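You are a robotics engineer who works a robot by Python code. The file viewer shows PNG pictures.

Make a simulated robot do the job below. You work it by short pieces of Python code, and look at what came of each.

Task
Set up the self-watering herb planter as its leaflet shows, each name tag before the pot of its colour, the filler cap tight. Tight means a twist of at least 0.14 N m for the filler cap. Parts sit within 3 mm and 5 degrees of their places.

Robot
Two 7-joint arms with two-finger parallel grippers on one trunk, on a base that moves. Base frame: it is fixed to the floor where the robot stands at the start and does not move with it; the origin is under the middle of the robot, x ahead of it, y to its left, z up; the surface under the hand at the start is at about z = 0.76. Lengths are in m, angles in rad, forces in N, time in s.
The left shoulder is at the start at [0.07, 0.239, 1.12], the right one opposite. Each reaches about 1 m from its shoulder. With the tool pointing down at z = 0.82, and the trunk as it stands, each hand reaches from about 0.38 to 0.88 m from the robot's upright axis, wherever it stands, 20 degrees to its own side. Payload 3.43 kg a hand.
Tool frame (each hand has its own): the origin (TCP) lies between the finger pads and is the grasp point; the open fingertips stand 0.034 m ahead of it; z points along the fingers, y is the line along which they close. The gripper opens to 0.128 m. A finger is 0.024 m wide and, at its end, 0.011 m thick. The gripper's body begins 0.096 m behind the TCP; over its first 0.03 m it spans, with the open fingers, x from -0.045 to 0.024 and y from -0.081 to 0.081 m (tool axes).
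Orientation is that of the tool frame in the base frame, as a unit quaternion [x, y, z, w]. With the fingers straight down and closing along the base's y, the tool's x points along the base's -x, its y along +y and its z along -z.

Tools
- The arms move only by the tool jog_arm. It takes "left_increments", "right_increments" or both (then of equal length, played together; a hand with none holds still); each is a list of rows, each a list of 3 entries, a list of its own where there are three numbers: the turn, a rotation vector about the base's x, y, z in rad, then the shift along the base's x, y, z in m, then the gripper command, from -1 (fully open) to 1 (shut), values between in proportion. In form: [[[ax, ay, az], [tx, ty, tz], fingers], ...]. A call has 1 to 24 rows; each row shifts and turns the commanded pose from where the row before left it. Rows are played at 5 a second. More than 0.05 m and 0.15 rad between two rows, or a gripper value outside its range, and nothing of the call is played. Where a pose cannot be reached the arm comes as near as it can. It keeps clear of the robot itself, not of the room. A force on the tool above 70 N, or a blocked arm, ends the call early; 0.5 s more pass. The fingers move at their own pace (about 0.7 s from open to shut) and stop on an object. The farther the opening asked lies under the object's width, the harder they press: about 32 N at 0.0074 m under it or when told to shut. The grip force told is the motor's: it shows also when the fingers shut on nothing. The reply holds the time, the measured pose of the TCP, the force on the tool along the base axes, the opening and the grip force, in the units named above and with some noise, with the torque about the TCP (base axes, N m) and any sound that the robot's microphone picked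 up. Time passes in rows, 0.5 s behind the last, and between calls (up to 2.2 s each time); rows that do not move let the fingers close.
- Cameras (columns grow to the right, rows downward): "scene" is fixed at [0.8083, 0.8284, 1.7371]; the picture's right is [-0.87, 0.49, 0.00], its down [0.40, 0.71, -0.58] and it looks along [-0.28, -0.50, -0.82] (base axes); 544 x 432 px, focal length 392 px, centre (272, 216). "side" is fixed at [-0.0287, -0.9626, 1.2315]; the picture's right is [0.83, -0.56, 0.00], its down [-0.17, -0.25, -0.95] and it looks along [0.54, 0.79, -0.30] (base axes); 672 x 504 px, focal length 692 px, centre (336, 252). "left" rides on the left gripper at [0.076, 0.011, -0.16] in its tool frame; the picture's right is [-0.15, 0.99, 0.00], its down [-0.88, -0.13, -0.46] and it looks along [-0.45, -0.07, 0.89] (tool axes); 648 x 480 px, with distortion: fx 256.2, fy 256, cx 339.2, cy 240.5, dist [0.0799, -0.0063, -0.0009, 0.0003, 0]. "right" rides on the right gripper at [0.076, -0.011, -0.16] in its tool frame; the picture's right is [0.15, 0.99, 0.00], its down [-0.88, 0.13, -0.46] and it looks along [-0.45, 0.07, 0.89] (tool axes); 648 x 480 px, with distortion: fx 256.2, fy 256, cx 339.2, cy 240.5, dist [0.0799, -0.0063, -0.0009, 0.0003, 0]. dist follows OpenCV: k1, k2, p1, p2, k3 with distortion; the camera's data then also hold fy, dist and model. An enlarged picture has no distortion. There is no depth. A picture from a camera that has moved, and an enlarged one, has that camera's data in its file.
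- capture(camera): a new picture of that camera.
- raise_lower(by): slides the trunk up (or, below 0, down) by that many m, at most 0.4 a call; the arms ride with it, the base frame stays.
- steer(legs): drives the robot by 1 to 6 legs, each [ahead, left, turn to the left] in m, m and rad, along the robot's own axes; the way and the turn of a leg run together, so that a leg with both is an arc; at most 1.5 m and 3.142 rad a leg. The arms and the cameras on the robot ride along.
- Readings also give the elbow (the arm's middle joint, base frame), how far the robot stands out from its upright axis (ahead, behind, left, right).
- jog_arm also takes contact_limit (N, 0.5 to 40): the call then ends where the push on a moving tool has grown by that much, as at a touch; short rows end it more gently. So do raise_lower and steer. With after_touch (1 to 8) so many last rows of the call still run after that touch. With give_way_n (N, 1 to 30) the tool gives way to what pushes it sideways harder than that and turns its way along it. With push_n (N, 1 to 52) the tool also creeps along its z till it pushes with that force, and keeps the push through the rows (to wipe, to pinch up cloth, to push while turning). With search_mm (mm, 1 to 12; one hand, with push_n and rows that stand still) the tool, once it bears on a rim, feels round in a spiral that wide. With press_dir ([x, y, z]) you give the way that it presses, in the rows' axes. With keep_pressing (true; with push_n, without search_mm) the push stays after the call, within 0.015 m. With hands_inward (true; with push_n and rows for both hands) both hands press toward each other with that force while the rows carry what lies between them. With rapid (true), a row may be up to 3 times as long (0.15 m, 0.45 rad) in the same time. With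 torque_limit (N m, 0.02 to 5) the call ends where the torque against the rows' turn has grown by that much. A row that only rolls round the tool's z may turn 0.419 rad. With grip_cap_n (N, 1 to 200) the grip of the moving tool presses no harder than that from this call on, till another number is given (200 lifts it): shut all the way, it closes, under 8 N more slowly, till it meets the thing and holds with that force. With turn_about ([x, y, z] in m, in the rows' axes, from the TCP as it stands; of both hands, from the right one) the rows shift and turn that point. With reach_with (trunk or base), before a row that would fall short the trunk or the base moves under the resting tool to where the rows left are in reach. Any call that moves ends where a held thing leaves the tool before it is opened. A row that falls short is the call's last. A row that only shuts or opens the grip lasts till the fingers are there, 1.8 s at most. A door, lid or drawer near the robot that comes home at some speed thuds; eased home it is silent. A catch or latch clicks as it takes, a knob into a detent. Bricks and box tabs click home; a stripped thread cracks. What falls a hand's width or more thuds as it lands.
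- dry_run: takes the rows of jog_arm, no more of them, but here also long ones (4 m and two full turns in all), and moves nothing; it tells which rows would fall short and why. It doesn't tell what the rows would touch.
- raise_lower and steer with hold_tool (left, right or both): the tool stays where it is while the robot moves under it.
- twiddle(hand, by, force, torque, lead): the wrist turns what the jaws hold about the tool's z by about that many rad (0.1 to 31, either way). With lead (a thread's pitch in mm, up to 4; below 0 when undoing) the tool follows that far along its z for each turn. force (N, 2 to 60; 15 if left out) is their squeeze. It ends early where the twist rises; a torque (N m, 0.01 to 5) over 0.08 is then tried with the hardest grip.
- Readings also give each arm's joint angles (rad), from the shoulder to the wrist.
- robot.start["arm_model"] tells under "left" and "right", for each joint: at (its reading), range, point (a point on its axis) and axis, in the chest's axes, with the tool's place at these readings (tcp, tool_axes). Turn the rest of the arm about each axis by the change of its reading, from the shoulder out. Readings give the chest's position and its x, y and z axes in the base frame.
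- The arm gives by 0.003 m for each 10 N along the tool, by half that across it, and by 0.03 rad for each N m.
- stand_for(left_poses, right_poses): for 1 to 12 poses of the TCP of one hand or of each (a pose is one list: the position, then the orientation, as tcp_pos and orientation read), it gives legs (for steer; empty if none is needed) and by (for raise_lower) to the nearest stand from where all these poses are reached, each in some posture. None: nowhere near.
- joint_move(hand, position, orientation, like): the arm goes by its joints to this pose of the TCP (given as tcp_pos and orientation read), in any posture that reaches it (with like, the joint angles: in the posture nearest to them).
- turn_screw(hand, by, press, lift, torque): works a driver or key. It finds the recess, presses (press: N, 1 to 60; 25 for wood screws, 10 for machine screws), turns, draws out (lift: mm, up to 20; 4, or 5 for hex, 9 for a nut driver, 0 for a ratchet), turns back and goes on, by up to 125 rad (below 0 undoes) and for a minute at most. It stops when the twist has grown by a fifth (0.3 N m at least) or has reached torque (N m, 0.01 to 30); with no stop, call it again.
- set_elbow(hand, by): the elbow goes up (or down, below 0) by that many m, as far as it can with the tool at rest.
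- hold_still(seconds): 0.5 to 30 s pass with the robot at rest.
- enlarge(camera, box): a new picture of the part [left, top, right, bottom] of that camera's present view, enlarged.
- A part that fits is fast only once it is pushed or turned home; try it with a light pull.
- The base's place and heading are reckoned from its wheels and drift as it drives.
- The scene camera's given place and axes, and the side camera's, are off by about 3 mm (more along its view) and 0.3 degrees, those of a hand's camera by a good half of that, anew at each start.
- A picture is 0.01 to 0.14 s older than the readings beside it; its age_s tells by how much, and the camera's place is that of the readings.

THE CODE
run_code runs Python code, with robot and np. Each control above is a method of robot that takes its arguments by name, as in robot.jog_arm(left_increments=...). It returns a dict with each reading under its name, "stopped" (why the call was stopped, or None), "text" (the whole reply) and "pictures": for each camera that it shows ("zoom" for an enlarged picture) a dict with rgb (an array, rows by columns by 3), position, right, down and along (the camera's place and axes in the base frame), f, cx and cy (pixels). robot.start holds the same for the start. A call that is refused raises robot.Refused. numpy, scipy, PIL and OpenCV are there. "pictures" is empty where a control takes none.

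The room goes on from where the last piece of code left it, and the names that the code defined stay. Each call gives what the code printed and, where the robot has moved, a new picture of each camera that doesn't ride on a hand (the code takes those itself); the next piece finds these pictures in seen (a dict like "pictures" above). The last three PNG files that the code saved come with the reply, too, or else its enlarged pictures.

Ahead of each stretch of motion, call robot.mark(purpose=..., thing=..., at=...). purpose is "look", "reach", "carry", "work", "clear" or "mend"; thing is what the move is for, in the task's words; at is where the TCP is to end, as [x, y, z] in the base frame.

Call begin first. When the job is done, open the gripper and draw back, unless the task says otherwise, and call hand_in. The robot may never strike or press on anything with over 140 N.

Request:
begin()

```text
The code runs in /workdir/runs/start0.
clock: 0.0
left_tcp_pos: [0.488, 0.1878, 1.0782]
left_orientation: [0.0, 1.0, 0.0, 0.0]
left_force: [0.1, 0.4, 0.0]
left_wrist_torque: [-0.04, 0.01, 0.01]
left_gripper_width: 0.128
left_finger_force: 0.1
left_joint angles: [1.721, 0.695, -1.176, 2.049, -1.227, 1.943, -1.698]
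left_elbow: [0.4152, 0.4904, 1.1848]
right_tcp_pos: [0.5021, -0.1402, 1.1114]
right_orientation: [0.0, 1.0, 0.0, -0.001]
right_force: [-0.4, -0.2, 0.0]
right_wrist_torque: [0.02, 0.03, -0.03]
right_gripper_width: 0.1282
right_finger_force: 0.0
right_joint angles: [1.742, 0.553, -1.129, 1.932, -1.222, 2.002, -1.655]
right_elbow: [0.4417, -0.4442, 1.1972]
trunk travel left (down, up): [-0.6, 0.34]
robot x, y, heading: [0.0008, 0.0001, -0.003]
stands out: [0.554, 0.299, 0.571, 0.519]
chest position: [0.0048, 0.0004, 1.1191]
chest axes: [[1.0, 0.0, -0.0042], [0.0, 1.0, -0.0002], [0.0042, 0.0002, 1.0]]
at 0 s; pictures: scene, side
```

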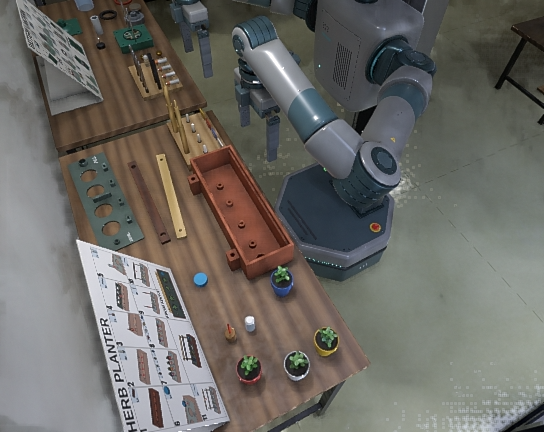

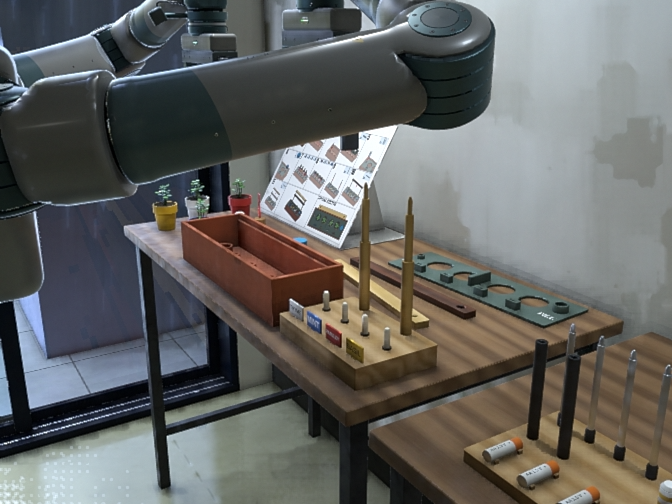

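```python
from PIL import Image
import cv2, os
def save(p,name):
    Image.fromarray(p['rgb'].astype(np.uint8)).save(name)
r=robot.enlarge(camera='scene',box=[70,230,240,432])
print(r.keys()); print(r['text']); z=r['pictures']['zoom']; print({k:v for k,v in z.items() if k!='rgb'}, z['rgb'].shape)
save(z,'a.png')
for c in ['left','right']:
    r=robot.capture(camera=c); p=r['pictures'][c]; print({k:v for k,v in p.items() if k!='rgb'}); save(p,c+'.png')
print(robot.start['arm_model'])
print(robot.start.keys())
```

```text
dict_keys(['stopped', 'text', '2.14 times; it has an f, cx and cy of its own', 'pictures'])
2.14 times; it has an f, cx and cy of its own
{'position': array([0.8083, 0.8284, 1.7371]), 'right': array([-0.8718,  0.4899,  0.    ]), 'down': array([ 0.4   ,  0.7119, -0.5772]), 'along': array([-0.2828, -0.5032, -0.8166]), 'f': 838.1, 'cx': 522.2, 'cy': -29.9, 'age_s': 0.013} (432, 544, 3)
{'position': array([0.412 , 0.1995, 1.2382]), 'right': array([1.459e-01, 9.893e-01, 6.000e-04]), 'down': array([ 0.8804, -0.1302,  0.4559]), 'along': array([ 0.4511, -0.0659, -0.89  ]), 'f': 256.2, 'cx': 339.2, 'cy': 240.5, 'fy': 256.0, 'dist': array([ 0.0799, -0.0063, -0.0009,  0.0003,  0.    ]), 'model': 'radial', 'age_s': 0.044}
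{'position': array([ 0.4258, -0.1535,  1.2708]), 'right': array([-0.1452,  0.9894,  0.0017]), 'down': array([0.8824, 0.1287, 0.4524]), 'along': array([ 0.4475,  0.0673, -0.8918]), 'f': 256.2, 'cx': 339.2, 'cy': 240.5, 'fy': 256.0, 'dist': array([ 0.0799, -0.0063, -0.0009,  0.0003,  0.    ]), 'model': 'radial', 'age_s': 0.034}
{'left': {'at': [1.7202, 0.69447, -1.17548, 2.04919, -1.22679, 1.94185, -1.69873], 'range': [[-1.15192, 2.96706], [-0.40143, 2.56563], [-2.56563, 2.56563], [0.03491, 2.51327], [-2.86234, 2.86234], [-2.00713, 2.00713], [-3.00197, 3.00197]], 'point': [[0.0653, 0.163, 0.0007], [0.0653, 0.2392, 0.0007], [0.1629, 0.3214, 0.0158], [0.4078, 0.4902, 0.0665], [0.4502, 0.3986, 0.1161], [0.4768, 0.187, 0.1993], [0.4772, 0.187, 0.1443]], 'axis': [[0.0, -1.0, -0.0002], [-0.1529, -0.0002, 0.9882], [-0.7593, -0.64, -0.1176], [0.3847, -0.2956, -0.8744], [-0.1164, 0.9242, -0.3637], [0.9918, 0.1278, 0.0074], [-0.0075, 0.0002, 1.0]], 'slides': [False, False, False, False, False, False, False], 'tcp': [0.4786, 0.187, -0.0366], 'tool_axes': [[-1.0, -0.0002, -0.0075], [-0.0002, 1.0, -0.0002], [0.0075, -0.0002, -1.0]]}, 'right': {'at': [1.74236, 0.55397, -1.12923, 1.93121, -1.22243, 2.00259, -1.6544], 'range': [[-1.15192, 2.96706], [-0.40143, 2.56563], [-2.56563, 2.56563], [0.03491, 2.51327], [-2.86234, 2.86234], [-2.00713, 2.00713], [-3.00197, 3.00197]], 'point': [[0.0653, -0.1635, 0.0006], [0.0653, -0.2397, 0.0006], [0.173, -0.3073, 0.0197], [0.4369, -0.44, 0.0806], [0.4749, -0.3497, 0.1361], [0.4916, -0.1426, 0.2321], [0.492, -0.1426, 0.1771]], 'axis': [[0.0, -1.0, -0.0002], [0.1747, 0.0002, -0.9846], [0.8374, -0.5261, 0.1485], [-0.3793, -0.3636, 0.8508], [0.073, 0.9049, 0.4192], [-0.9965, 0.0837, -0.0072], [0.0072, 0.0002, -1.0]], 'slides': [False, False, False, False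, False, False, False], 'tcp': [0.4933, -0.1425, -0.0039], 'tool_axes': [[-1.0, 0.0001, -0.0072], [0.0001, 1.0, 0.0002], [0.0072, 0.0002, -1.0]]}}
dict_keys(['stopped', 'text', 'clock', 'left_tcp_pos', 'left_orientation', 'left_force', 'left_wrist_torque', 'left_gripper_width', 'left_finger_force', 'left_joint angles', 'left_elbow', 'right_tcp_pos', 'right_orientation', 'right_force', 'right_wrist_torque', 'right_gripper_width', 'right_finger_force', 'right_joint angles', 'right_elbow', 'trunk travel left (down, up)', 'robot x, y, heading', 'stands out', 'chest position', 'chest axes', 'pictures', 'arm_model'])
at 0 s; pictures: a.png, left.png, right.png
```

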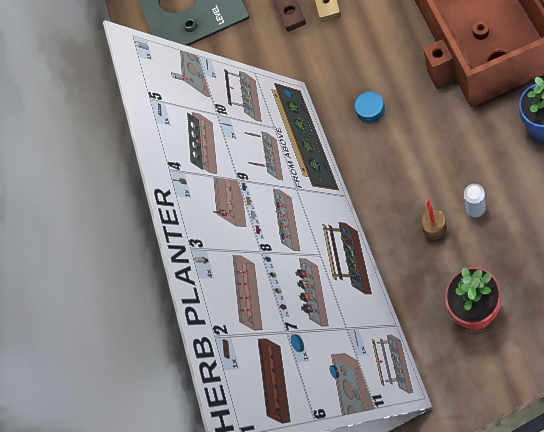

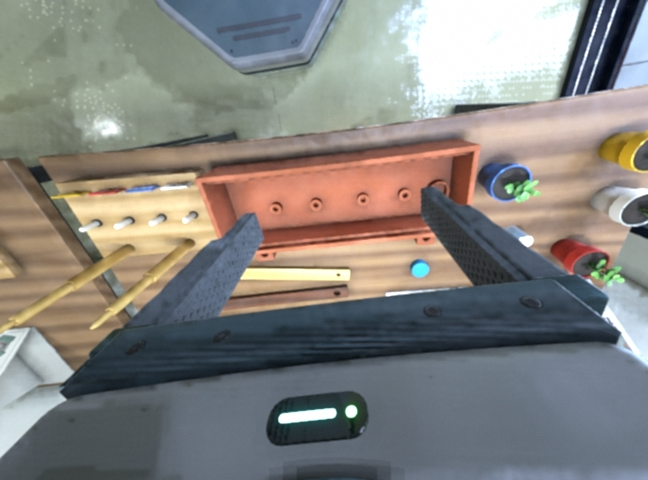

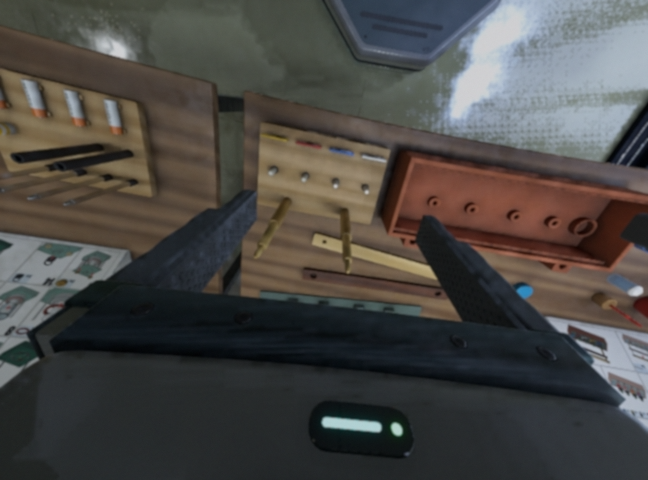

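```python
def zoom(cam,box):
    r=robot.enlarge(camera=cam,box=[int(b) for b in box]); return r['pictures']['zoom']
def proj(p,P):
    P=np.atleast_2d(np.array(P,float)); d=P-np.array(p['position'])
    x=d@p['right']; y=d@p['down']; z=d@p['along']
    u=x/z; v=y/z
    if 'dist' in p and p.get('dist') is not None:
        k1,k2,p1,p2,k3=p['dist']; r2=u*u+v*v; s=1+k1*r2+k2*r2*r2+k3*r2**3
        u,v=u*s+2*p1*u*v+p2*(r2+2*u*u), v*s+p1*(r2+2*v*v)+2*p2*u*v
    return np.stack([u*p['f']+p['cx'], v*p.get('fy',p['f'])+p['cy']],-1)
def ray(p,uv):
    u=(uv[0]-p['cx'])/p['f']; v=(uv[1]-p['cy'])/p.get('fy',p['f'])
    if 'dist' in p and p.get('dist') is not None:
        pt=cv2.undistortPointsIter(np.array([[[u,v]]],float),np.eye(3),np.array(p['dist'],float),None,None,(3,100,1e-10))[0,0]; u,v=pt
    d=u*np.array(p['right'])+v*np.array(p['down'])+np.array(p['along']); return np.array(p['position']),d/np.linalg.norm(d)
def onz(p,uv,z):
    o,d=ray(p,uv); return o+d*(z-o[2])/d[2]
def tri(*obs):
    A=np.zeros((3,3)); b=np.zeros(3); rs=[]
    for p,uv in obs:
        o,d=ray(p,uv); M=np.eye(3)-np.outer(d,d); A+=M; b+=M@o; rs.append((o,M))
    X=np.linalg.solve(A,b); return X,[round(float(np.linalg.norm(M@(X-o))),4) for o,M in rs]
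def mosaic(cam,box,S=6,n=1):
    # full picture in S-times pixel coordinates
    W,H=(544,432) if cam=='scene' else (672,504)
    base=robot.start['pictures'][cam]
    l,t,r_,b=box
    out=np.zeros(((b-t)*S,(r_-l)*S,3),np.float32); wt=np.zeros(out.shape[:2],np.float32)
    tw,th=W//S,H//S
    xs=list(range(l,r_,tw-6)); ys=list(range(t,b,th-6))
    pp=dict(base); pp['f']=base['f']*S; pp['cx']=(base['cx']-l)*S; pp['cy']=(base['cy']-t)*S
    for y in ys:
        for x in xs:
            x0=min(x,W-tw); y0=min(y,H-th)
            for k in range(n):
                z=zoom(cam,[x0,y0,x0+tw,y0+th])
                s=pp['f']/z['f']
                M=np.array([[s,0,pp['cx']-s*z['cx']],[0,s,pp['cy']-s*z['cy']]])
                im=cv2.warpAffine(z['rgb'].astype(np.float32),M,(out.shape[1],out.shape[0]))
                m=cv2.warpAffine(np.ones(z['rgb'].shape[:2],np.float32),M,(out.shape[1],out.shape[0]))
                m=(m>0.999).astype(np.float32)
                out+=im*m[...,None]; wt+=m
    pp['rgb']=(out/np.maximum(wt,1)[...,None]).astype(np.uint8)
    return pp
leaf=mosaic('scene',[70,230,240,432])
S=6
src=np.float32([[(123-70)*6,(436-230)*6],[(77-70)*6,(239-230)*6],[(170-70)*6,(267-230)*6],[(229-70)*6,(421-230)*6]])
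dst=np.float32([[40,30],[1640,30],[1640,1130],[40,1130]])
Hm=cv2.getPerspectiveTransform(src,dst)
w=cv2.warpPerspective(leaf['rgb'],Hm,(1700,1180),flags=cv2.INTER_CUBIC)
Image.fromarray(w).save('leaf.png')
```

```text
at 0 s; pictures: leaf.png
```

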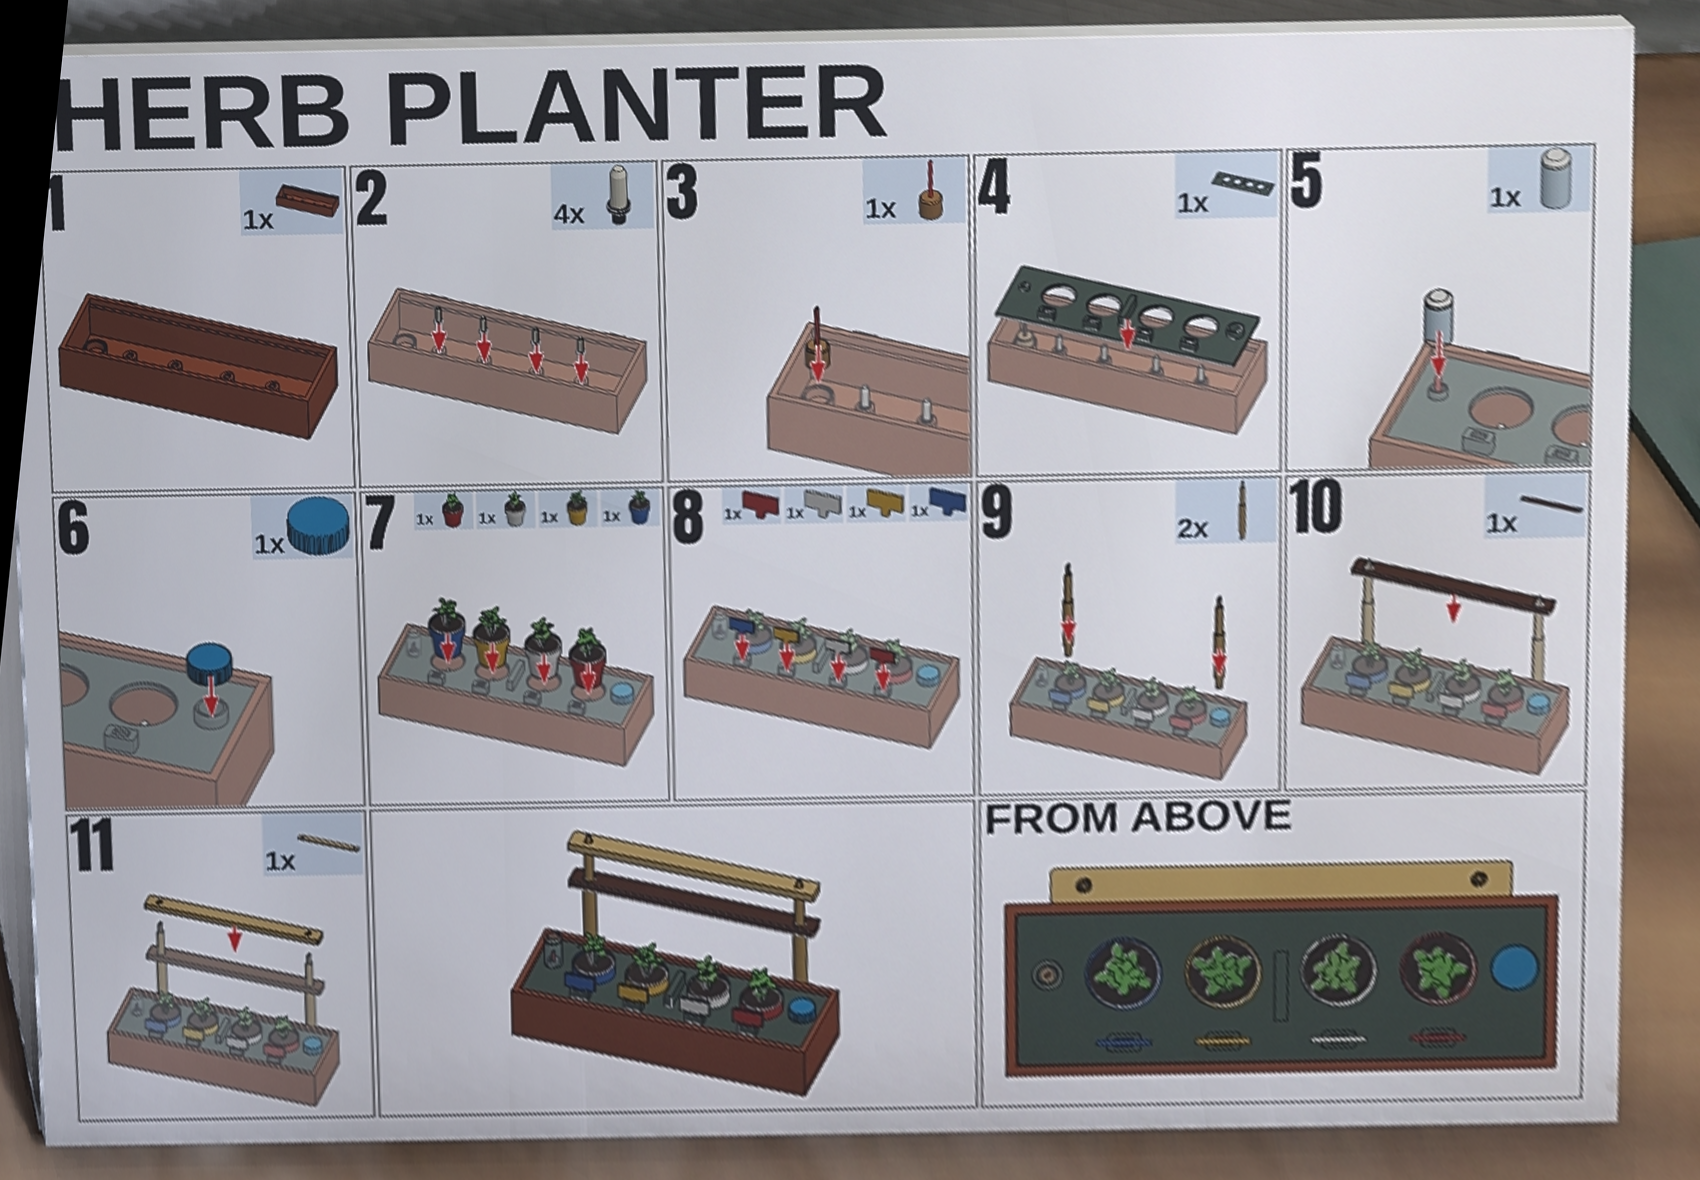

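```python
ms1=mosaic('scene',[60,90,310,290]); save(ms1,'ms1.png')
ms2=mosaic('scene',[180,230,370,400]); save(ms2,'ms2.png')
md=mosaic('side',[140,170,600,400],S=4); save(md,'md.png')
```

```text
at 0 s; pictures: ms1.png, ms2.png, md.png
```

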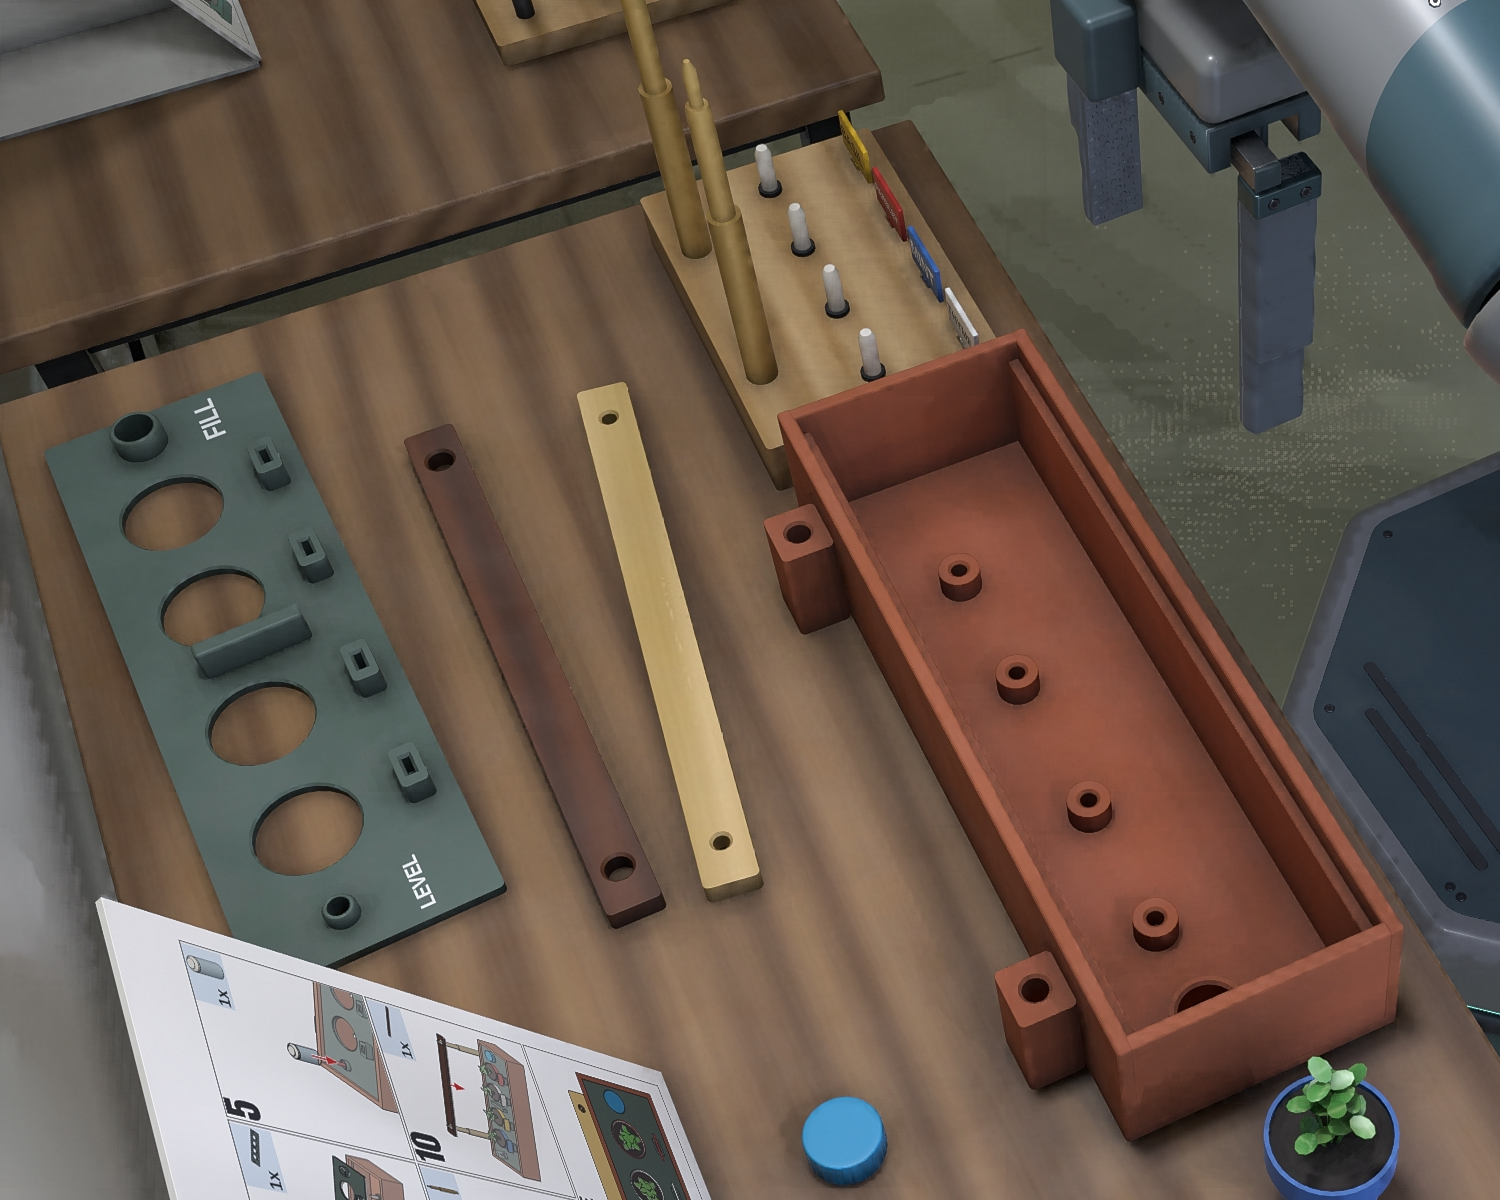

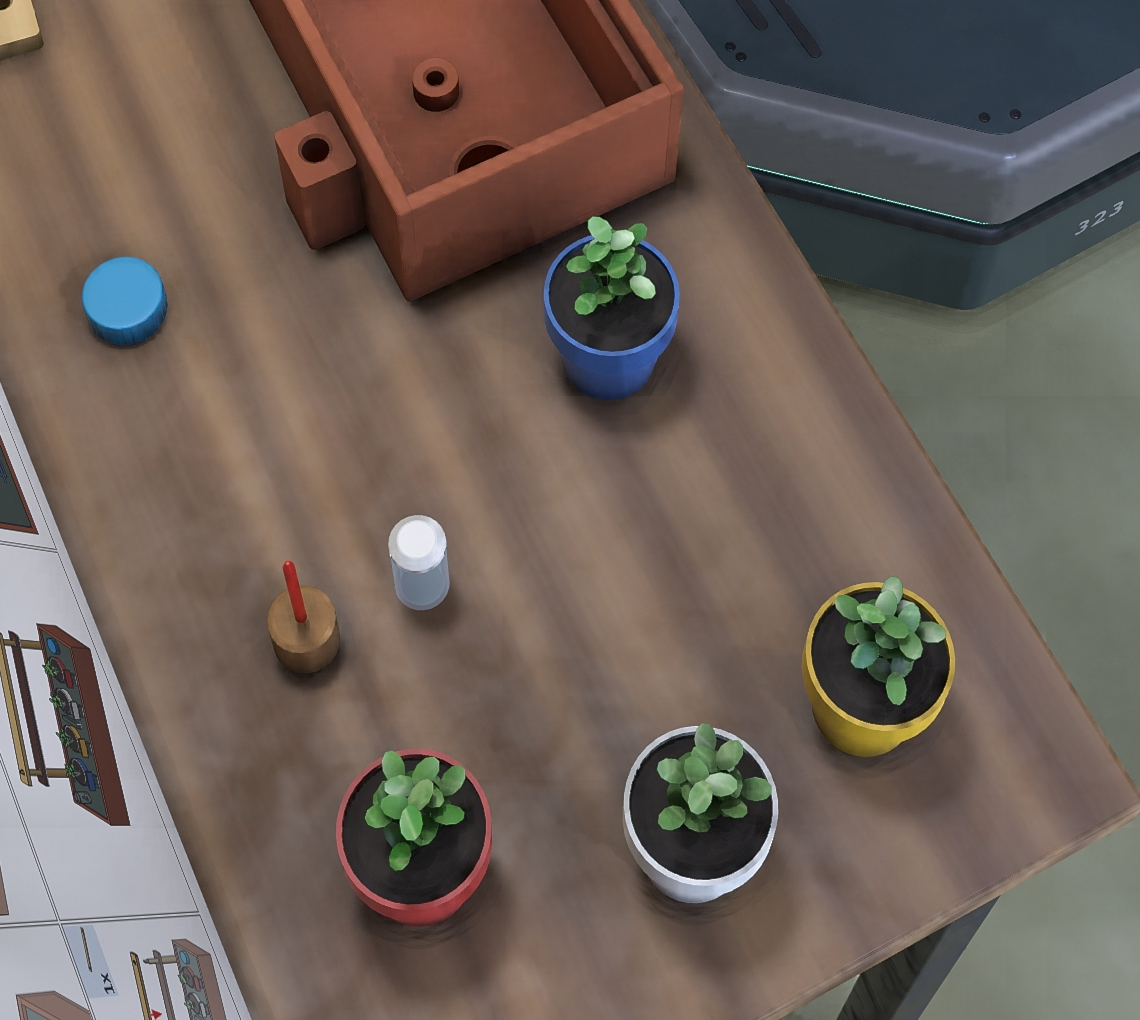

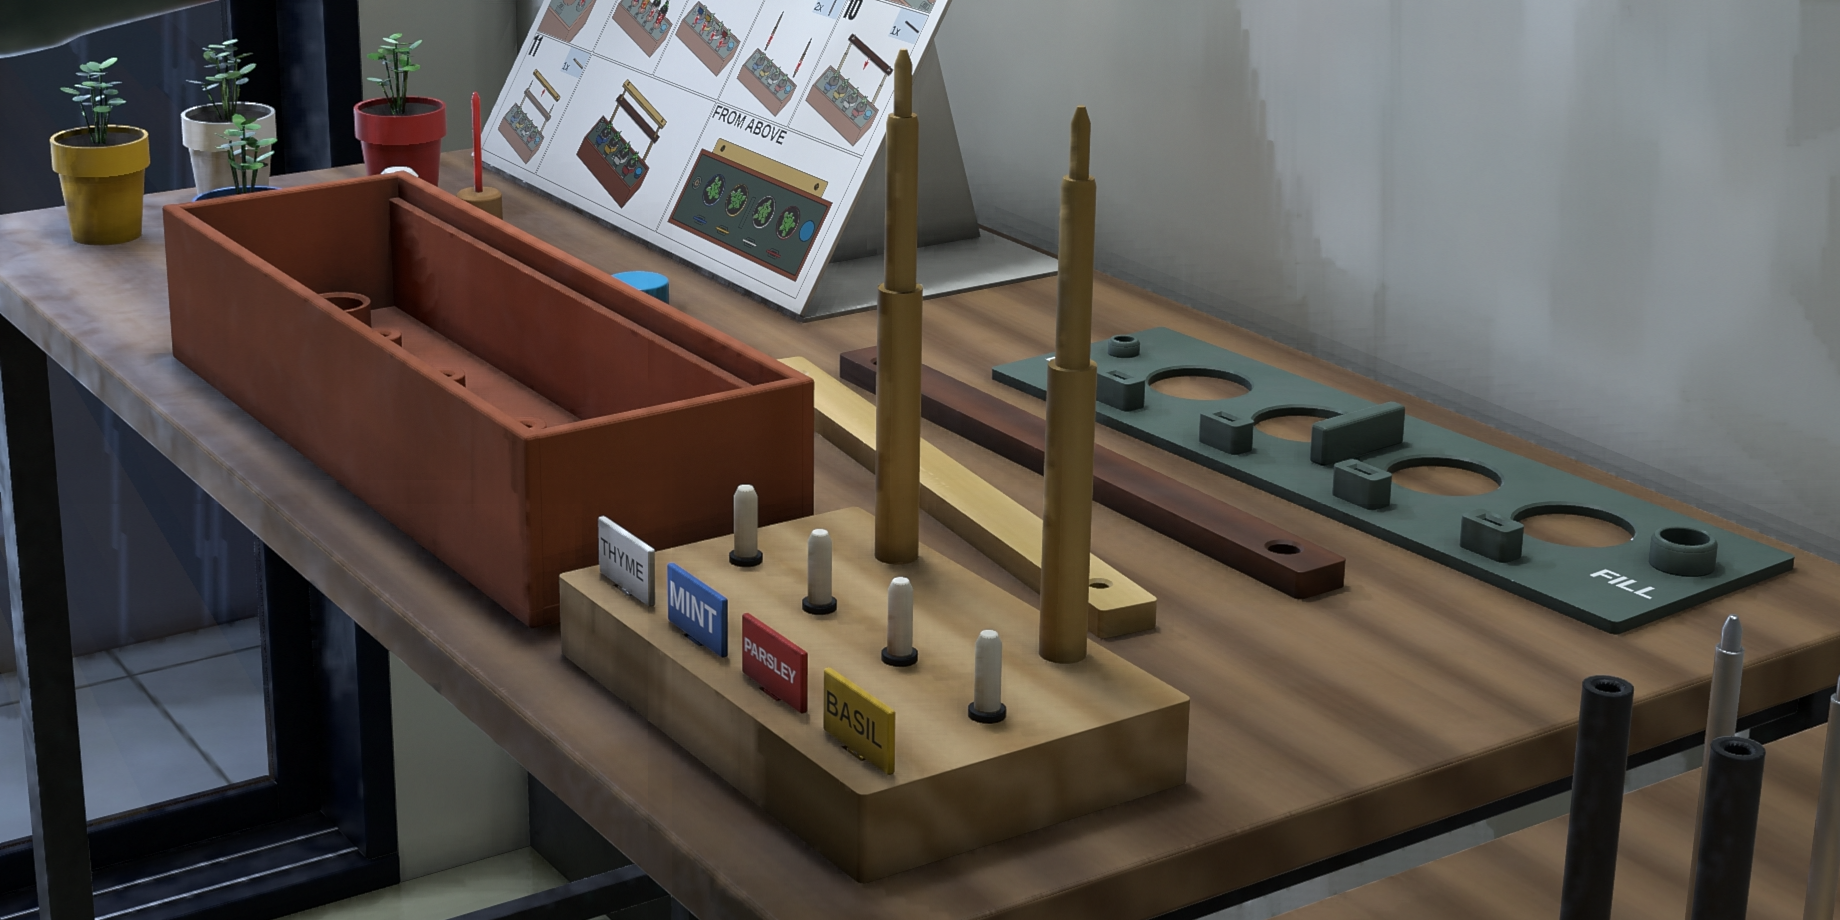

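```python
def hmosaic(cam,box,S=6):
    # box in the distorted picture; output undistorted pinhole of f=256.2*S
    W,H=648,480
    l,t,r_,b=box
    tw,th=W//S,H//S
    xs=list(range(l,max(l+1,r_-12),tw-14)); ys=list(range(t,max(t+1,b-12),th-14))
    zs=[]
    for y in ys:
        for x in xs:
            x0=min(x,W-tw); y0=min(y,H-th)
            zs.append(zoom(cam,[x0,y0,x0+tw,y0+th]))
    pp={k:np.mean([z[k] for z in zs],0) for k in ['position','right','down','along']}
    pp['f']=256.2*S; pp['cx']=(339.2-l)*S; pp['cy']=(240.5-t)*S
    out=np.zeros(((b-t)*S,(r_-l)*S,3),np.float32); wt=np.zeros(out.shape[:2],np.float32)
    for z in zs:
        s=pp['f']/z['f']
        M=np.array([[s,0,pp['cx']-s*z['cx']],[0,s,pp['cy']-s*z['cy']]])
        im=cv2.warpAffine(z['rgb'].astype(np.float32),M,(out.shape[1],out.shape[0]))
        m=cv2.warpAffine(np.ones(z['rgb'].shape[:2],np.float32),M,(out.shape[1],out.shape[0]))
        m=(m>0.999).astype(np.float32)
        out+=im*m[...,None]; wt+=m
    pp['rgb']=(out/np.maximum(wt,1)[...,None]).astype(np.uint8)
    return pp
z=zoom('left',[200,150,308,230]); print({k:v for k,v in z.items() if k!='rgb'}, z['rgb'].shape)
z=zoom('left',[30,150,138,230]); print({k:v for k,v in z.items() if k!='rgb'}, z['rgb'].shape)
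ml=hmosaic('left',[40,110,648,330],S=3); save(ml,'ml.png')
mr=hmosaic('right',[230,100,648,340],S=4); save(mr,'mr.png')
```

```text
{'position': array([0.412 , 0.1995, 1.2382]), 'right': array([1.459e-01, 9.893e-01, 6.000e-04]), 'down': array([ 0.8804, -0.1302,  0.4559]), 'along': array([ 0.4511, -0.0659, -0.89  ]), 'f': 1555.5, 'cx': 831.1, 'cy': 543.2, 'age_s': 0.044} (481, 648, 3)
{'position': array([0.412 , 0.1995, 1.2382]), 'right': array([1.459e-01, 9.893e-01, 6.000e-04]), 'down': array([ 0.8804, -0.1302,  0.4559]), 'along': array([ 0.4511, -0.0659, -0.89  ]), 'f': 1608.3, 'cx': 1816.6, 'cy': 540.1, 'age_s': 0.044} (481, 648, 3)
at 0 s; pictures: ml.png, mr.png
```

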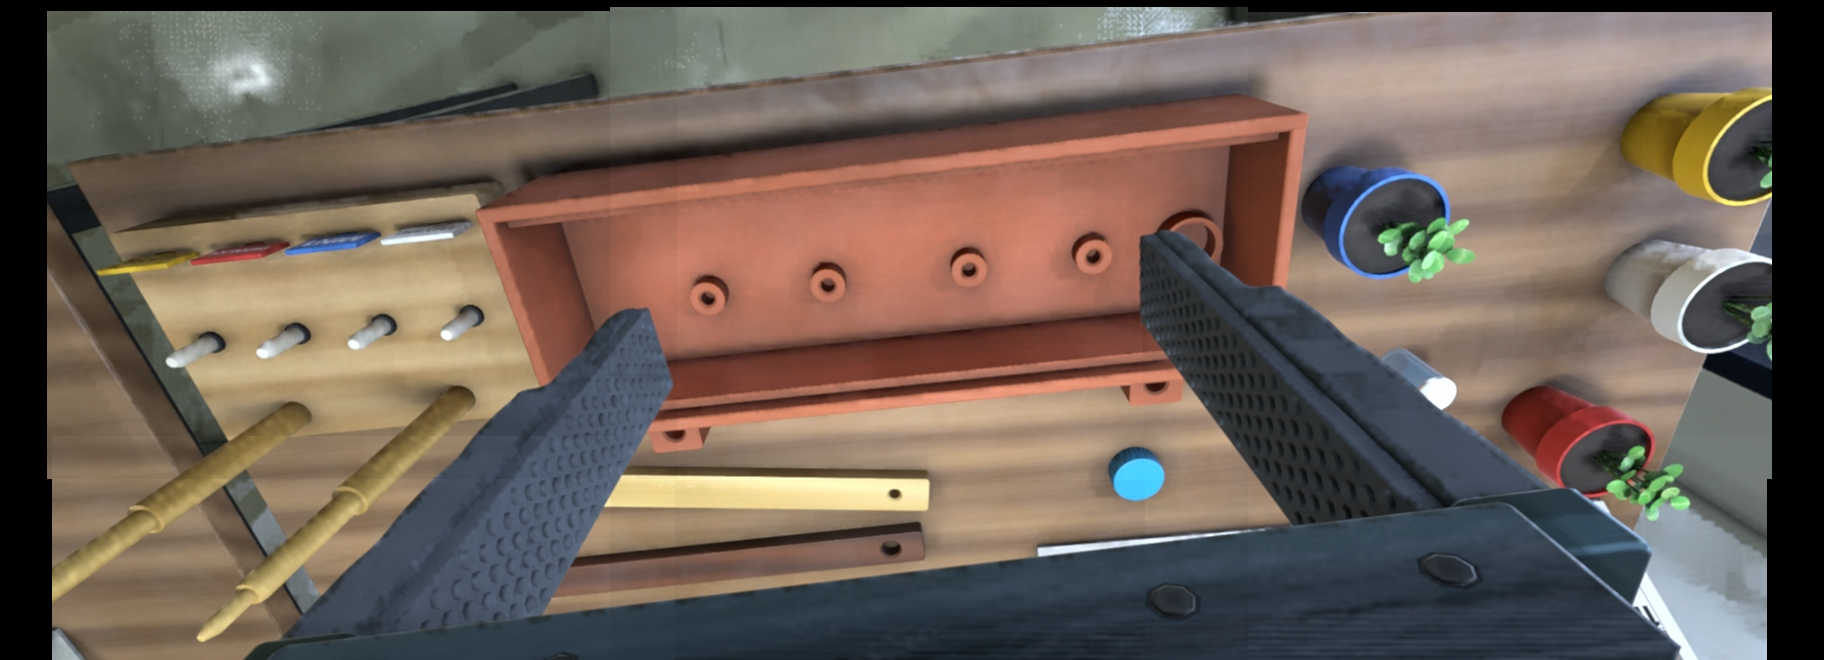

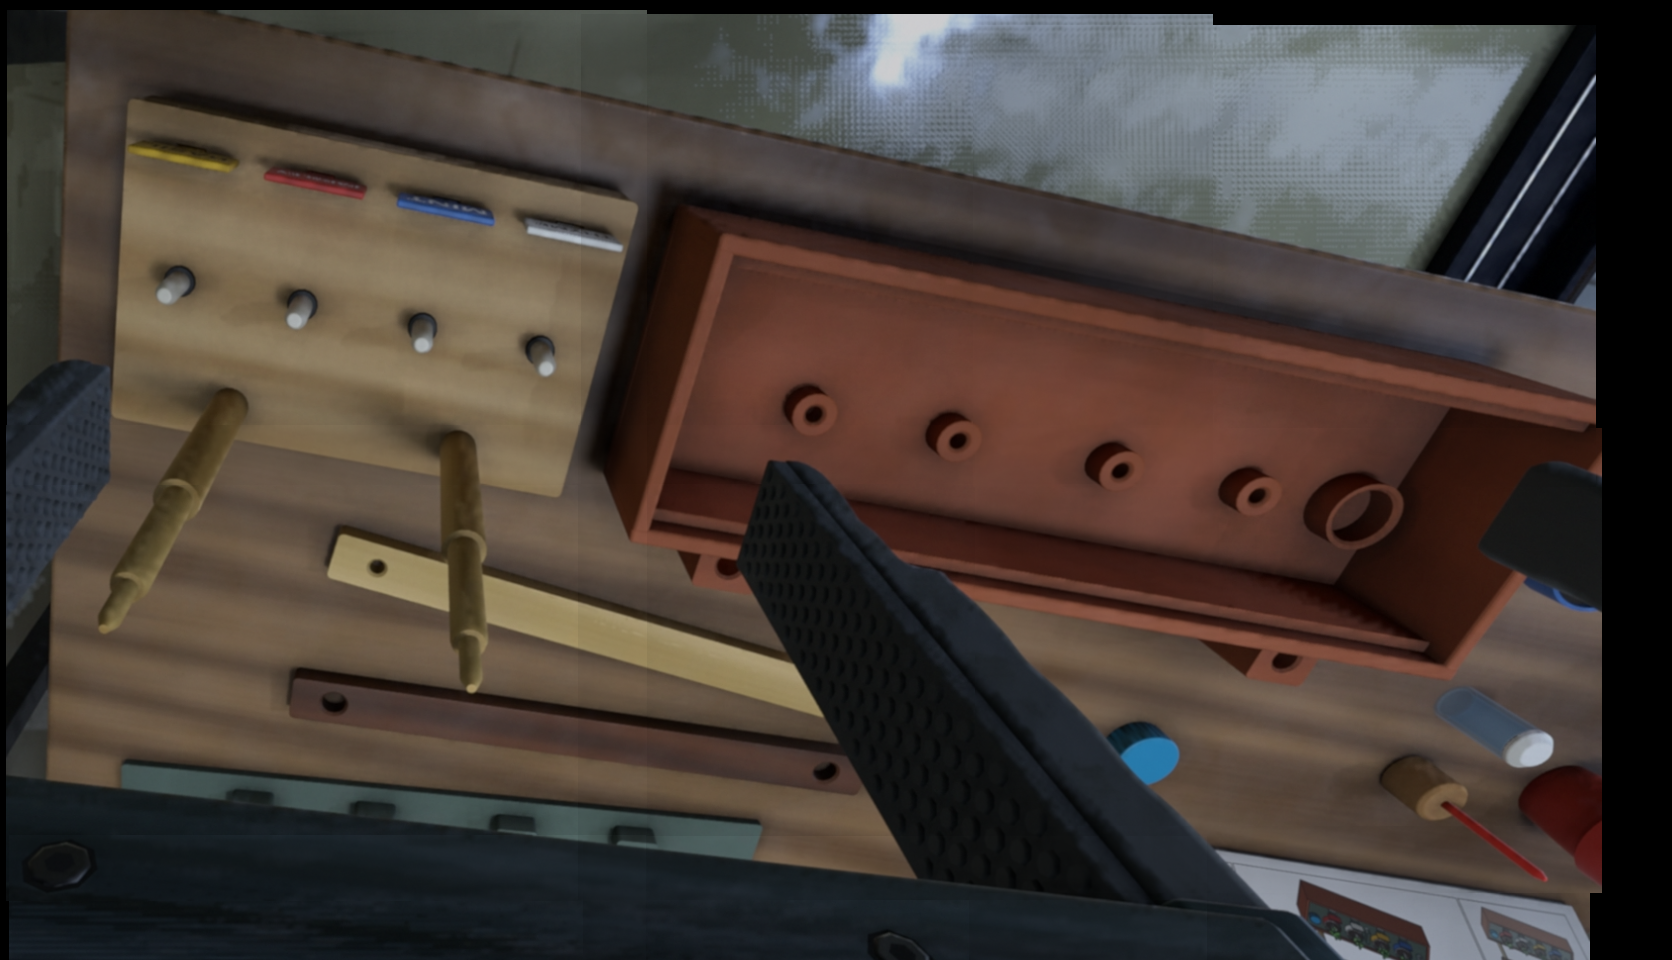

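```python
from scipy.optimize import least_squares
from scipy.spatial.transform import Rotation as Rot
np.set_printoptions(precision=4,suppress=True,linewidth=160)
views={'ms1':ms1,'ms2':ms2,'md':md,'ml':ml,'mr':mr}
camof={'ms1':'scene','ms2':'scene','md':'side','ml':'left','mr':'right'}
obs={
'b1':{'ms1':(959,570),'ml':(708,298),'mr':(814,413)},
'b2':{'ms1':(1017,673),'ml':(828,285),'mr':(958,440)},
'b3':{'ms1':(1089,800),'ml':(969,269),'mr':(1121,470)},
'b4':{'ms1':(1155,918),'ml':(1093,256),'mr':(1257,495)},
'sR':{'ms1':(797,533),'ml':(675,434),'mr':(729,567)},
'sL':{'ms1':(1035,989),'ml':(1156,385),'mr':(1286,661)},
'w1':{'ms1':(763,148),'ml':(173,360),'mr':(165,295),'md':(988,632)},
'w2':{'ms1':(795,207),'ml':(263,352),'mr':(296,320),'md':(900,579)},
'w3':{'ms1':(830,268),'ml':(354,342),'mr':(423,344),'md':(820,531)},
'w4':{'ms1':(866,332),'ml':(446,333),'mr':(546,368),'md':(745,487)},
'p2':{'ms1':(686,61),'ml':(202,638),'mr':(471,688),'md':(904,51)},
'p1':{'mr':(104,628),'md':(1081,108)},
'yR':{'ms1':(609,417),'mr':(377,567),'md':(1100,584)},
'yL':{'ms1':(721,842),'ml':(895,493)},
'brR':{'ms1':(440,460),'mr':(334,702),'md':(1283,547)},
'brL':{'ms1':(619,867),'ml':(891,547),'mr':(825,770)},
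'cap':{'ms1':(844,1129),'ml':(1138,479),'mr':(1150,760),'md':(637,279)},
'tFR':{'ms1':(1022,330),'ml':(477,211),'mr':(722,233),'md':(527,437)},
'tBR':{'ms1':(779,413),'mr':(631,541),'md':(813,379)},
'tBL':{'ms1':(1122,1052),'mr':(1451,679),'md':(402,171)},
'tFL':{'ms1':(1401,929),'ml':(1307,114),'md':(164,207)},
'glass':{'ms2':(417,538),'mr':(1531,749),'ml':(1442,393),'md':(399,169)},
'ftip':{'ms2':(289,564),'mr':(1545,879),'md':(476,93)},
'fill':{'ms1':(136,429),'md':(1683,537)},
'level':{'ms1':(339,907),'md':(1123,339)},
'dFR':{'ms1':(262,373),'md':(1617,622),'mr':(123,762)},
'dFL':{'ms1':(506,886),'md':(993,368),'mr':(762,823)},
'dBR':{'ms1':(45,452),'md':(1793,558)},
}
def adj(p,c):
    q=dict(p); R=Rot.from_rotvec(c[3:]).as_matrix()
    q['position']=np.array(p['position'])+c[:3]
    for k in ['right','down','along']: q[k]=R@np.array(p[k])
    return q
cams=['scene','side','left','right']
names=list(obs)
X0=np.array([tri(*[(views[v],uv) for v,uv in obs[n].items()])[0] for n in names])
def res(x):
    C=x[:24].reshape(4,6); X=x[24:].reshape(-1,3); out=[]
    V={v:adj(views[v],C[cams.index(camof[v])]) for v in views}
    for i,n in enumerate(names):
        for v,uv in obs[n].items():
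            out+=list((proj(V[v],X[i])[0]-uv)/1.5)
    for i,c in enumerate(cams):
        s=1 if i<2 else 0.55
        out+=list(C[i,:3]/(0.003*s))+list(C[i,3:]/(0.004*s))
    return np.array(out)
sol=least_squares(res,np.r_[np.zeros(24),X0.ravel()],loss='soft_l1',x_scale=0.001)
C=sol.x[:24].reshape(4,6); X=sol.x[24:].reshape(-1,3); print(C)
V={v:adj(views[v],C[cams.index(camof[v])]) for v in views}
PT={}
for i,n in enumerate(names):
    PT[n]=X[i]; print(n,X[i],{v:np.round(proj(V[v],X[i])[0]-uv,1).tolist() for v,uv in obs[n].items()})
```

```text
[[ 0.0005  0.0007  0.0003  0.0014  0.0048  0.0029]
 [-0.0003  0.0008  0.0001 -0.0006  0.0025  0.0008]
 [ 0.0002 -0.0004  0.0006 -0.0008 -0.0017 -0.0027]
 [-0.0002 -0.0001 -0.0008  0.0002 -0.0003  0.0017]]
b1 [0.5608 0.0566 0.7834] {'ms1': [0.3, -0.0], 'ml': [-0.0, -0.4], 'mr': [-0.2, 0.6]}
b2 [0.5637 0.1327 0.7833] {'ms1': [-0.0, -0.1], 'ml': [0.2, -0.3], 'mr': [-0.1, 0.2]}
b3 [0.5667 0.2208 0.7836] {'ms1': [0.0, -0.2], 'ml': [0.6, 0.2], 'mr': [-0.2, -0.2]}
b4 [0.5696 0.2965 0.7836] {'ms1': [0.1, -0.2], 'ml': [0.5, 0.1], 'mr': [-0.3, -0.0]}
sR [0.633  0.024  0.8205] {'ms1': [-0.6, 0.1], 'ml': [-0.4, -1.2], 'mr': [0.4, 0.3]}
sL [0.6434 0.324  0.821 ] {'ms1': [-1.1, -0.3], 'ml': [0.9, -0.6], 'mr': [0.0, -0.4]}
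w1 [ 0.5382 -0.2536  0.8262] {'ms1': [-0.6, -0.0], 'ml': [-0.6, 0.9], 'mr': [0.6, -0.2], 'md': [-0.3, 0.4]}
w2 [ 0.5409 -0.1974  0.8264] {'ms1': [0.4, -0.1], 'ml': [0.1, 0.2], 'mr': [-0.2, 0.2], 'md': [-0.1, 0.1]}
w3 [ 0.5432 -0.1416  0.8264] {'ms1': [0.1, 0.1], 'ml': [0.2, 0.9], 'mr': [-0.5, 0.0], 'md': [-0.7, 0.1]}
w4 [ 0.5456 -0.086   0.8265] {'ms1': [0.3, -0.1], 'ml': [0.2, 0.5], 'mr': [0.2, -0.5], 'md': [0.5, -0.0]}
p2 [ 0.6002 -0.1166  1.0053] {'ms1': [-0.2, 0.8], 'ml': [-0.1, -1.3], 'mr': [-0.3, 0.2], 'md': [0.1, -1.2]}
p1 [ 0.5951 -0.2287  1.0049] {'mr': [0.2, -0.2], 'md': [0.3, -0.2]}
yR [ 0.6828 -0.1476  0.7727] {'ms1': [-0.1, 0.3], 'mr': [-0.2, -0.4], 'md': [0.0, -0.3]}
yL [0.7325 0.1488 0.7722] {'ms1': [0.4, 0.2], 'ml': [-0.4, 0.6]}
brR [ 0.7747 -0.1615  0.7727] {'ms1': [0.8, 0.2], 'mr': [0.1, -0.0], 'md': [0.7, -0.3]}
brL [0.7811 0.1385 0.7724] {'ms1': [0.4, 0.2], 'ml': [-0.1, 0.7], 'mr': [-0.2, -0.1]}
cap [0.7417 0.3242 0.7785] {'ms1': [-0.1, -0.1], 'ml': [0.8, -0.0], 'mr': [-1.5, 0.3], 'md': [-0.9, -0.3]}
tFR [ 0.477  -0.0294  0.8447] {'ms1': [0.7, -1.1], 'ml': [-0.2, -0.6], 'mr': [0.5, 2.0], 'md': [0.3, 0.9]}
tBR [ 0.6145 -0.0345  0.8451] {'ms1': [-0.5, 0.6], 'mr': [-0.2, -1.2], 'md': [0.1, -0.8]}
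tBL [0.6286 0.3837 0.8457] {'ms1': [-0.3, 0.3], 'mr': [0.2, -1.7], 'md': [0.7, -0.8]}
tFL [0.4922 0.3885 0.8447] {'ms1': [0.8, -0.2], 'ml': [0.1, -0.2], 'md': [1.5, 0.1]}
glass [0.6836 0.502  0.8102] {'ms2': [0.7, 0.1], 'mr': [1.5, 1.2], 'ml': [-4.1, 2.5], 'md': [-0.4, 4.4]}
ftip [0.7377 0.502  0.8527] {'ms2': [-0.6, 0.1], 'mr': [0.1, -0.9], 'md': [-0.2, -0.5]}
fill [ 0.9151 -0.2602  0.778 ] {'ms1': [-0.4, -0.2], 'md': [-0.3, 0.2]}
level [0.9062 0.0963 0.7738] {'ms1': [0.5, 0.1], 'md': [0.5, -0.2]}
dFR [ 0.8436 -0.2852  0.7648] {'ms1': [-1.7, -0.8], 'md': [-1.3, 1.0], 'mr': [0.0, 0.4]}
dFL [0.8332 0.1167 0.7652] {'ms1': [-0.9, -0.3], 'md': [-1.7, 0.8], 'mr': [-0.1, 0.6]}
dBR [ 0.9645 -0.2816  0.7644] {'ms1': [1.0, 0.5], 'md': [0.7, -0.5]}
at 0 s; pictures: none, as the robot has not moved
```

```python
from PIL import ImageDraw, ImageFont
def plane(p,O,e1,e2,r1,r2,s=0.00025,grid=0.01,lab=True):
    # image with columns along e1, rows along -e2
    a=np.arange(r1[0],r1[1],s); b=np.arange(r2[1],r2[0],-s)
    A,B=np.meshgrid(a,b); P=np.array(O)+A[...,None]*np.array(e1)+B[...,None]*np.array(e2)
    uv=proj(p,P.reshape(-1,3)).reshape(*A.shape,2).astype(np.float32)
    im=cv2.remap(p['rgb'].astype(np.uint8),uv[...,0],uv[...,1],cv2.INTER_CUBIC)
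    if grid:
        ov=im.copy()
        for g in np.arange(np.ceil(r1[0]/grid)*grid,r1[1],grid):
            x=int(round((g-r1[0])/s)); cv2.line(ov,(x,0),(x,im.shape[0]),(0,255,255) if abs(g)>1e-6 else (255,0,255),1)
        for g in np.arange(np.ceil(r2[0]/grid)*grid,r2[1],grid):
            y=int(round((r2[1]-g)/s)); cv2.line(ov,(0,y),(im.shape[1],y),(0,255,255) if abs(g)>1e-6 else (255,0,255),1)
        im=(0.7*im+0.3*ov).astype(np.uint8)
        if lab:
            for g in np.arange(np.ceil(r1[0]/grid)*grid,r1[1],grid):
                cv2.putText(im,str(int(round(g*1000))),(int((g-r1[0])/s)-8,10),0,0.33,(255,255,0),1)
            for g in np.arange(np.ceil(r2[0]/grid)*grid,r2[1],grid):
                cv2.putText(im,str(int(round(g*1000))),(0,int((r2[1]-g)/s)+3),0,0.33,(255,255,0),1)
    return im
def elev(p,P,r1,r2,s=0.0002,grid=0.01):
    # vertical plane through P facing the camera; e2 = z with absolute height above table
    P=np.array(P,float); d=P-np.array(p['position']); d[2]=0; d/=np.linalg.norm(d); e1=np.array([d[1],-d[0],0])
    return plane(p,[P[0],P[1],0.76],e1,[0,0,1],r1,r2,s,grid)
def cat(ims,name,ax=1):
    n=max(i.shape[1-ax] for i in ims); out=[]
    for i in ims:
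        pad=[(0,0),(0,0),(0,0)]; pad[1-ax]=(0,n-i.shape[1-ax]); pad[ax]=(0,4); out.append(np.pad(i,pad))
    Image.fromarray(np.concatenate(out,ax)).save(name)
ez=np.array([0,0,1.])
TY=np.arctan2(*(PT['b4']-PT['b1'])[:2]); print(TY,np.arctan2(*(PT['sL']-PT['sR'])[:2]),np.arctan2(*(PT['tFL']-PT['tFR'])[:2]),np.arctan2(*(PT['tBL']-PT['tBR'])[:2]))
TY=0.0357
eu=np.array([np.sin(TY),np.cos(TY),0]); ev=np.array([np.cos(TY),-np.sin(TY),0])
TO=np.mean([PT[k] for k in ['b1','b2','b3','b4']],0); TO[2]=0
for k in ['b1','b2','b3','b4','sR','sL','tFR','tFL','tBR','tBL']: print(k,(PT[k]-TO)@eu,(PT[k]-TO)@ev)
md6=mosaic('side',[140,170,600,400],S=6); camof['md6']='side'; V['md6']=adj(md6,C[1])
cat([elev(V['md6'],PT['p2'],(-0.02,0.02),(0.0,0.26)),elev(V['md6'],PT['w1'],(-0.02,0.02),(0,0.08),s=0.0001,grid=0.005),elev(V['md6'],PT['ftip'],(-0.025,0.025),(0,0.1),s=0.0001,grid=0.005),elev(V['md6'],onz(V['ms2'],(880,655),0.82),(-0.04,0.04),(-0.005,0.125),s=0.0001,grid=0.005)],'a.png')
cat([plane(V['ms1'],TO+ez*0.845,-eu,ev,(-0.23,0.23),(-0.1,0.11),s=0.0003),plane(V['mr'],TO+ez*0.845,-eu,ev,(-0.23,0.23),(-0.1,0.11),s=0.0003)],'b.png',0)
DO=(PT['fill']+PT['level'])/2; DO[2]=0; du=PT['level']-PT['fill']; du[2]=0; du/=np.linalg.norm(du); dv=np.array([du[1],-du[0],0]); print(DO,du)
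cat([plane(V['ms1'],DO+ez*0.765,-du,dv,(-0.23,0.23),(-0.09,0.07),s=0.0003),plane(V['ms1'],DO+ez*0.777,-du,dv,(-0.23,0.23),(-0.09,0.07),s=0.0003)],'c.png',0)
```

```text
0.036835669700127 0.03451304804194563 0.036368390683126556 0.03374557694423636
b1 -0.12011639730609687 -0.00012585077662291325
b2 -0.04393159462369545 5.571696266509699e-05
b3 0.0441351638061086 -7.66094450770513e-05
b4 0.11991282812368377 0.00014674325903497618
sR -0.1500885001122667 0.0732534923101718
sL 0.15000513092193057 0.07289729541993951
tFR -0.20907501910593415 -0.08082151950028112
tFL 0.2091430291642585 -0.08054198641167519
tBR -0.20921247117344735 0.0568362371734127
tBL 0.20915090402159117 0.05601857710615316
[ 0.9107 -0.0819  0.    ] [-0.0249  0.9997  0.    ]
at 0 s; pictures: a.png, b.png, c.png
```

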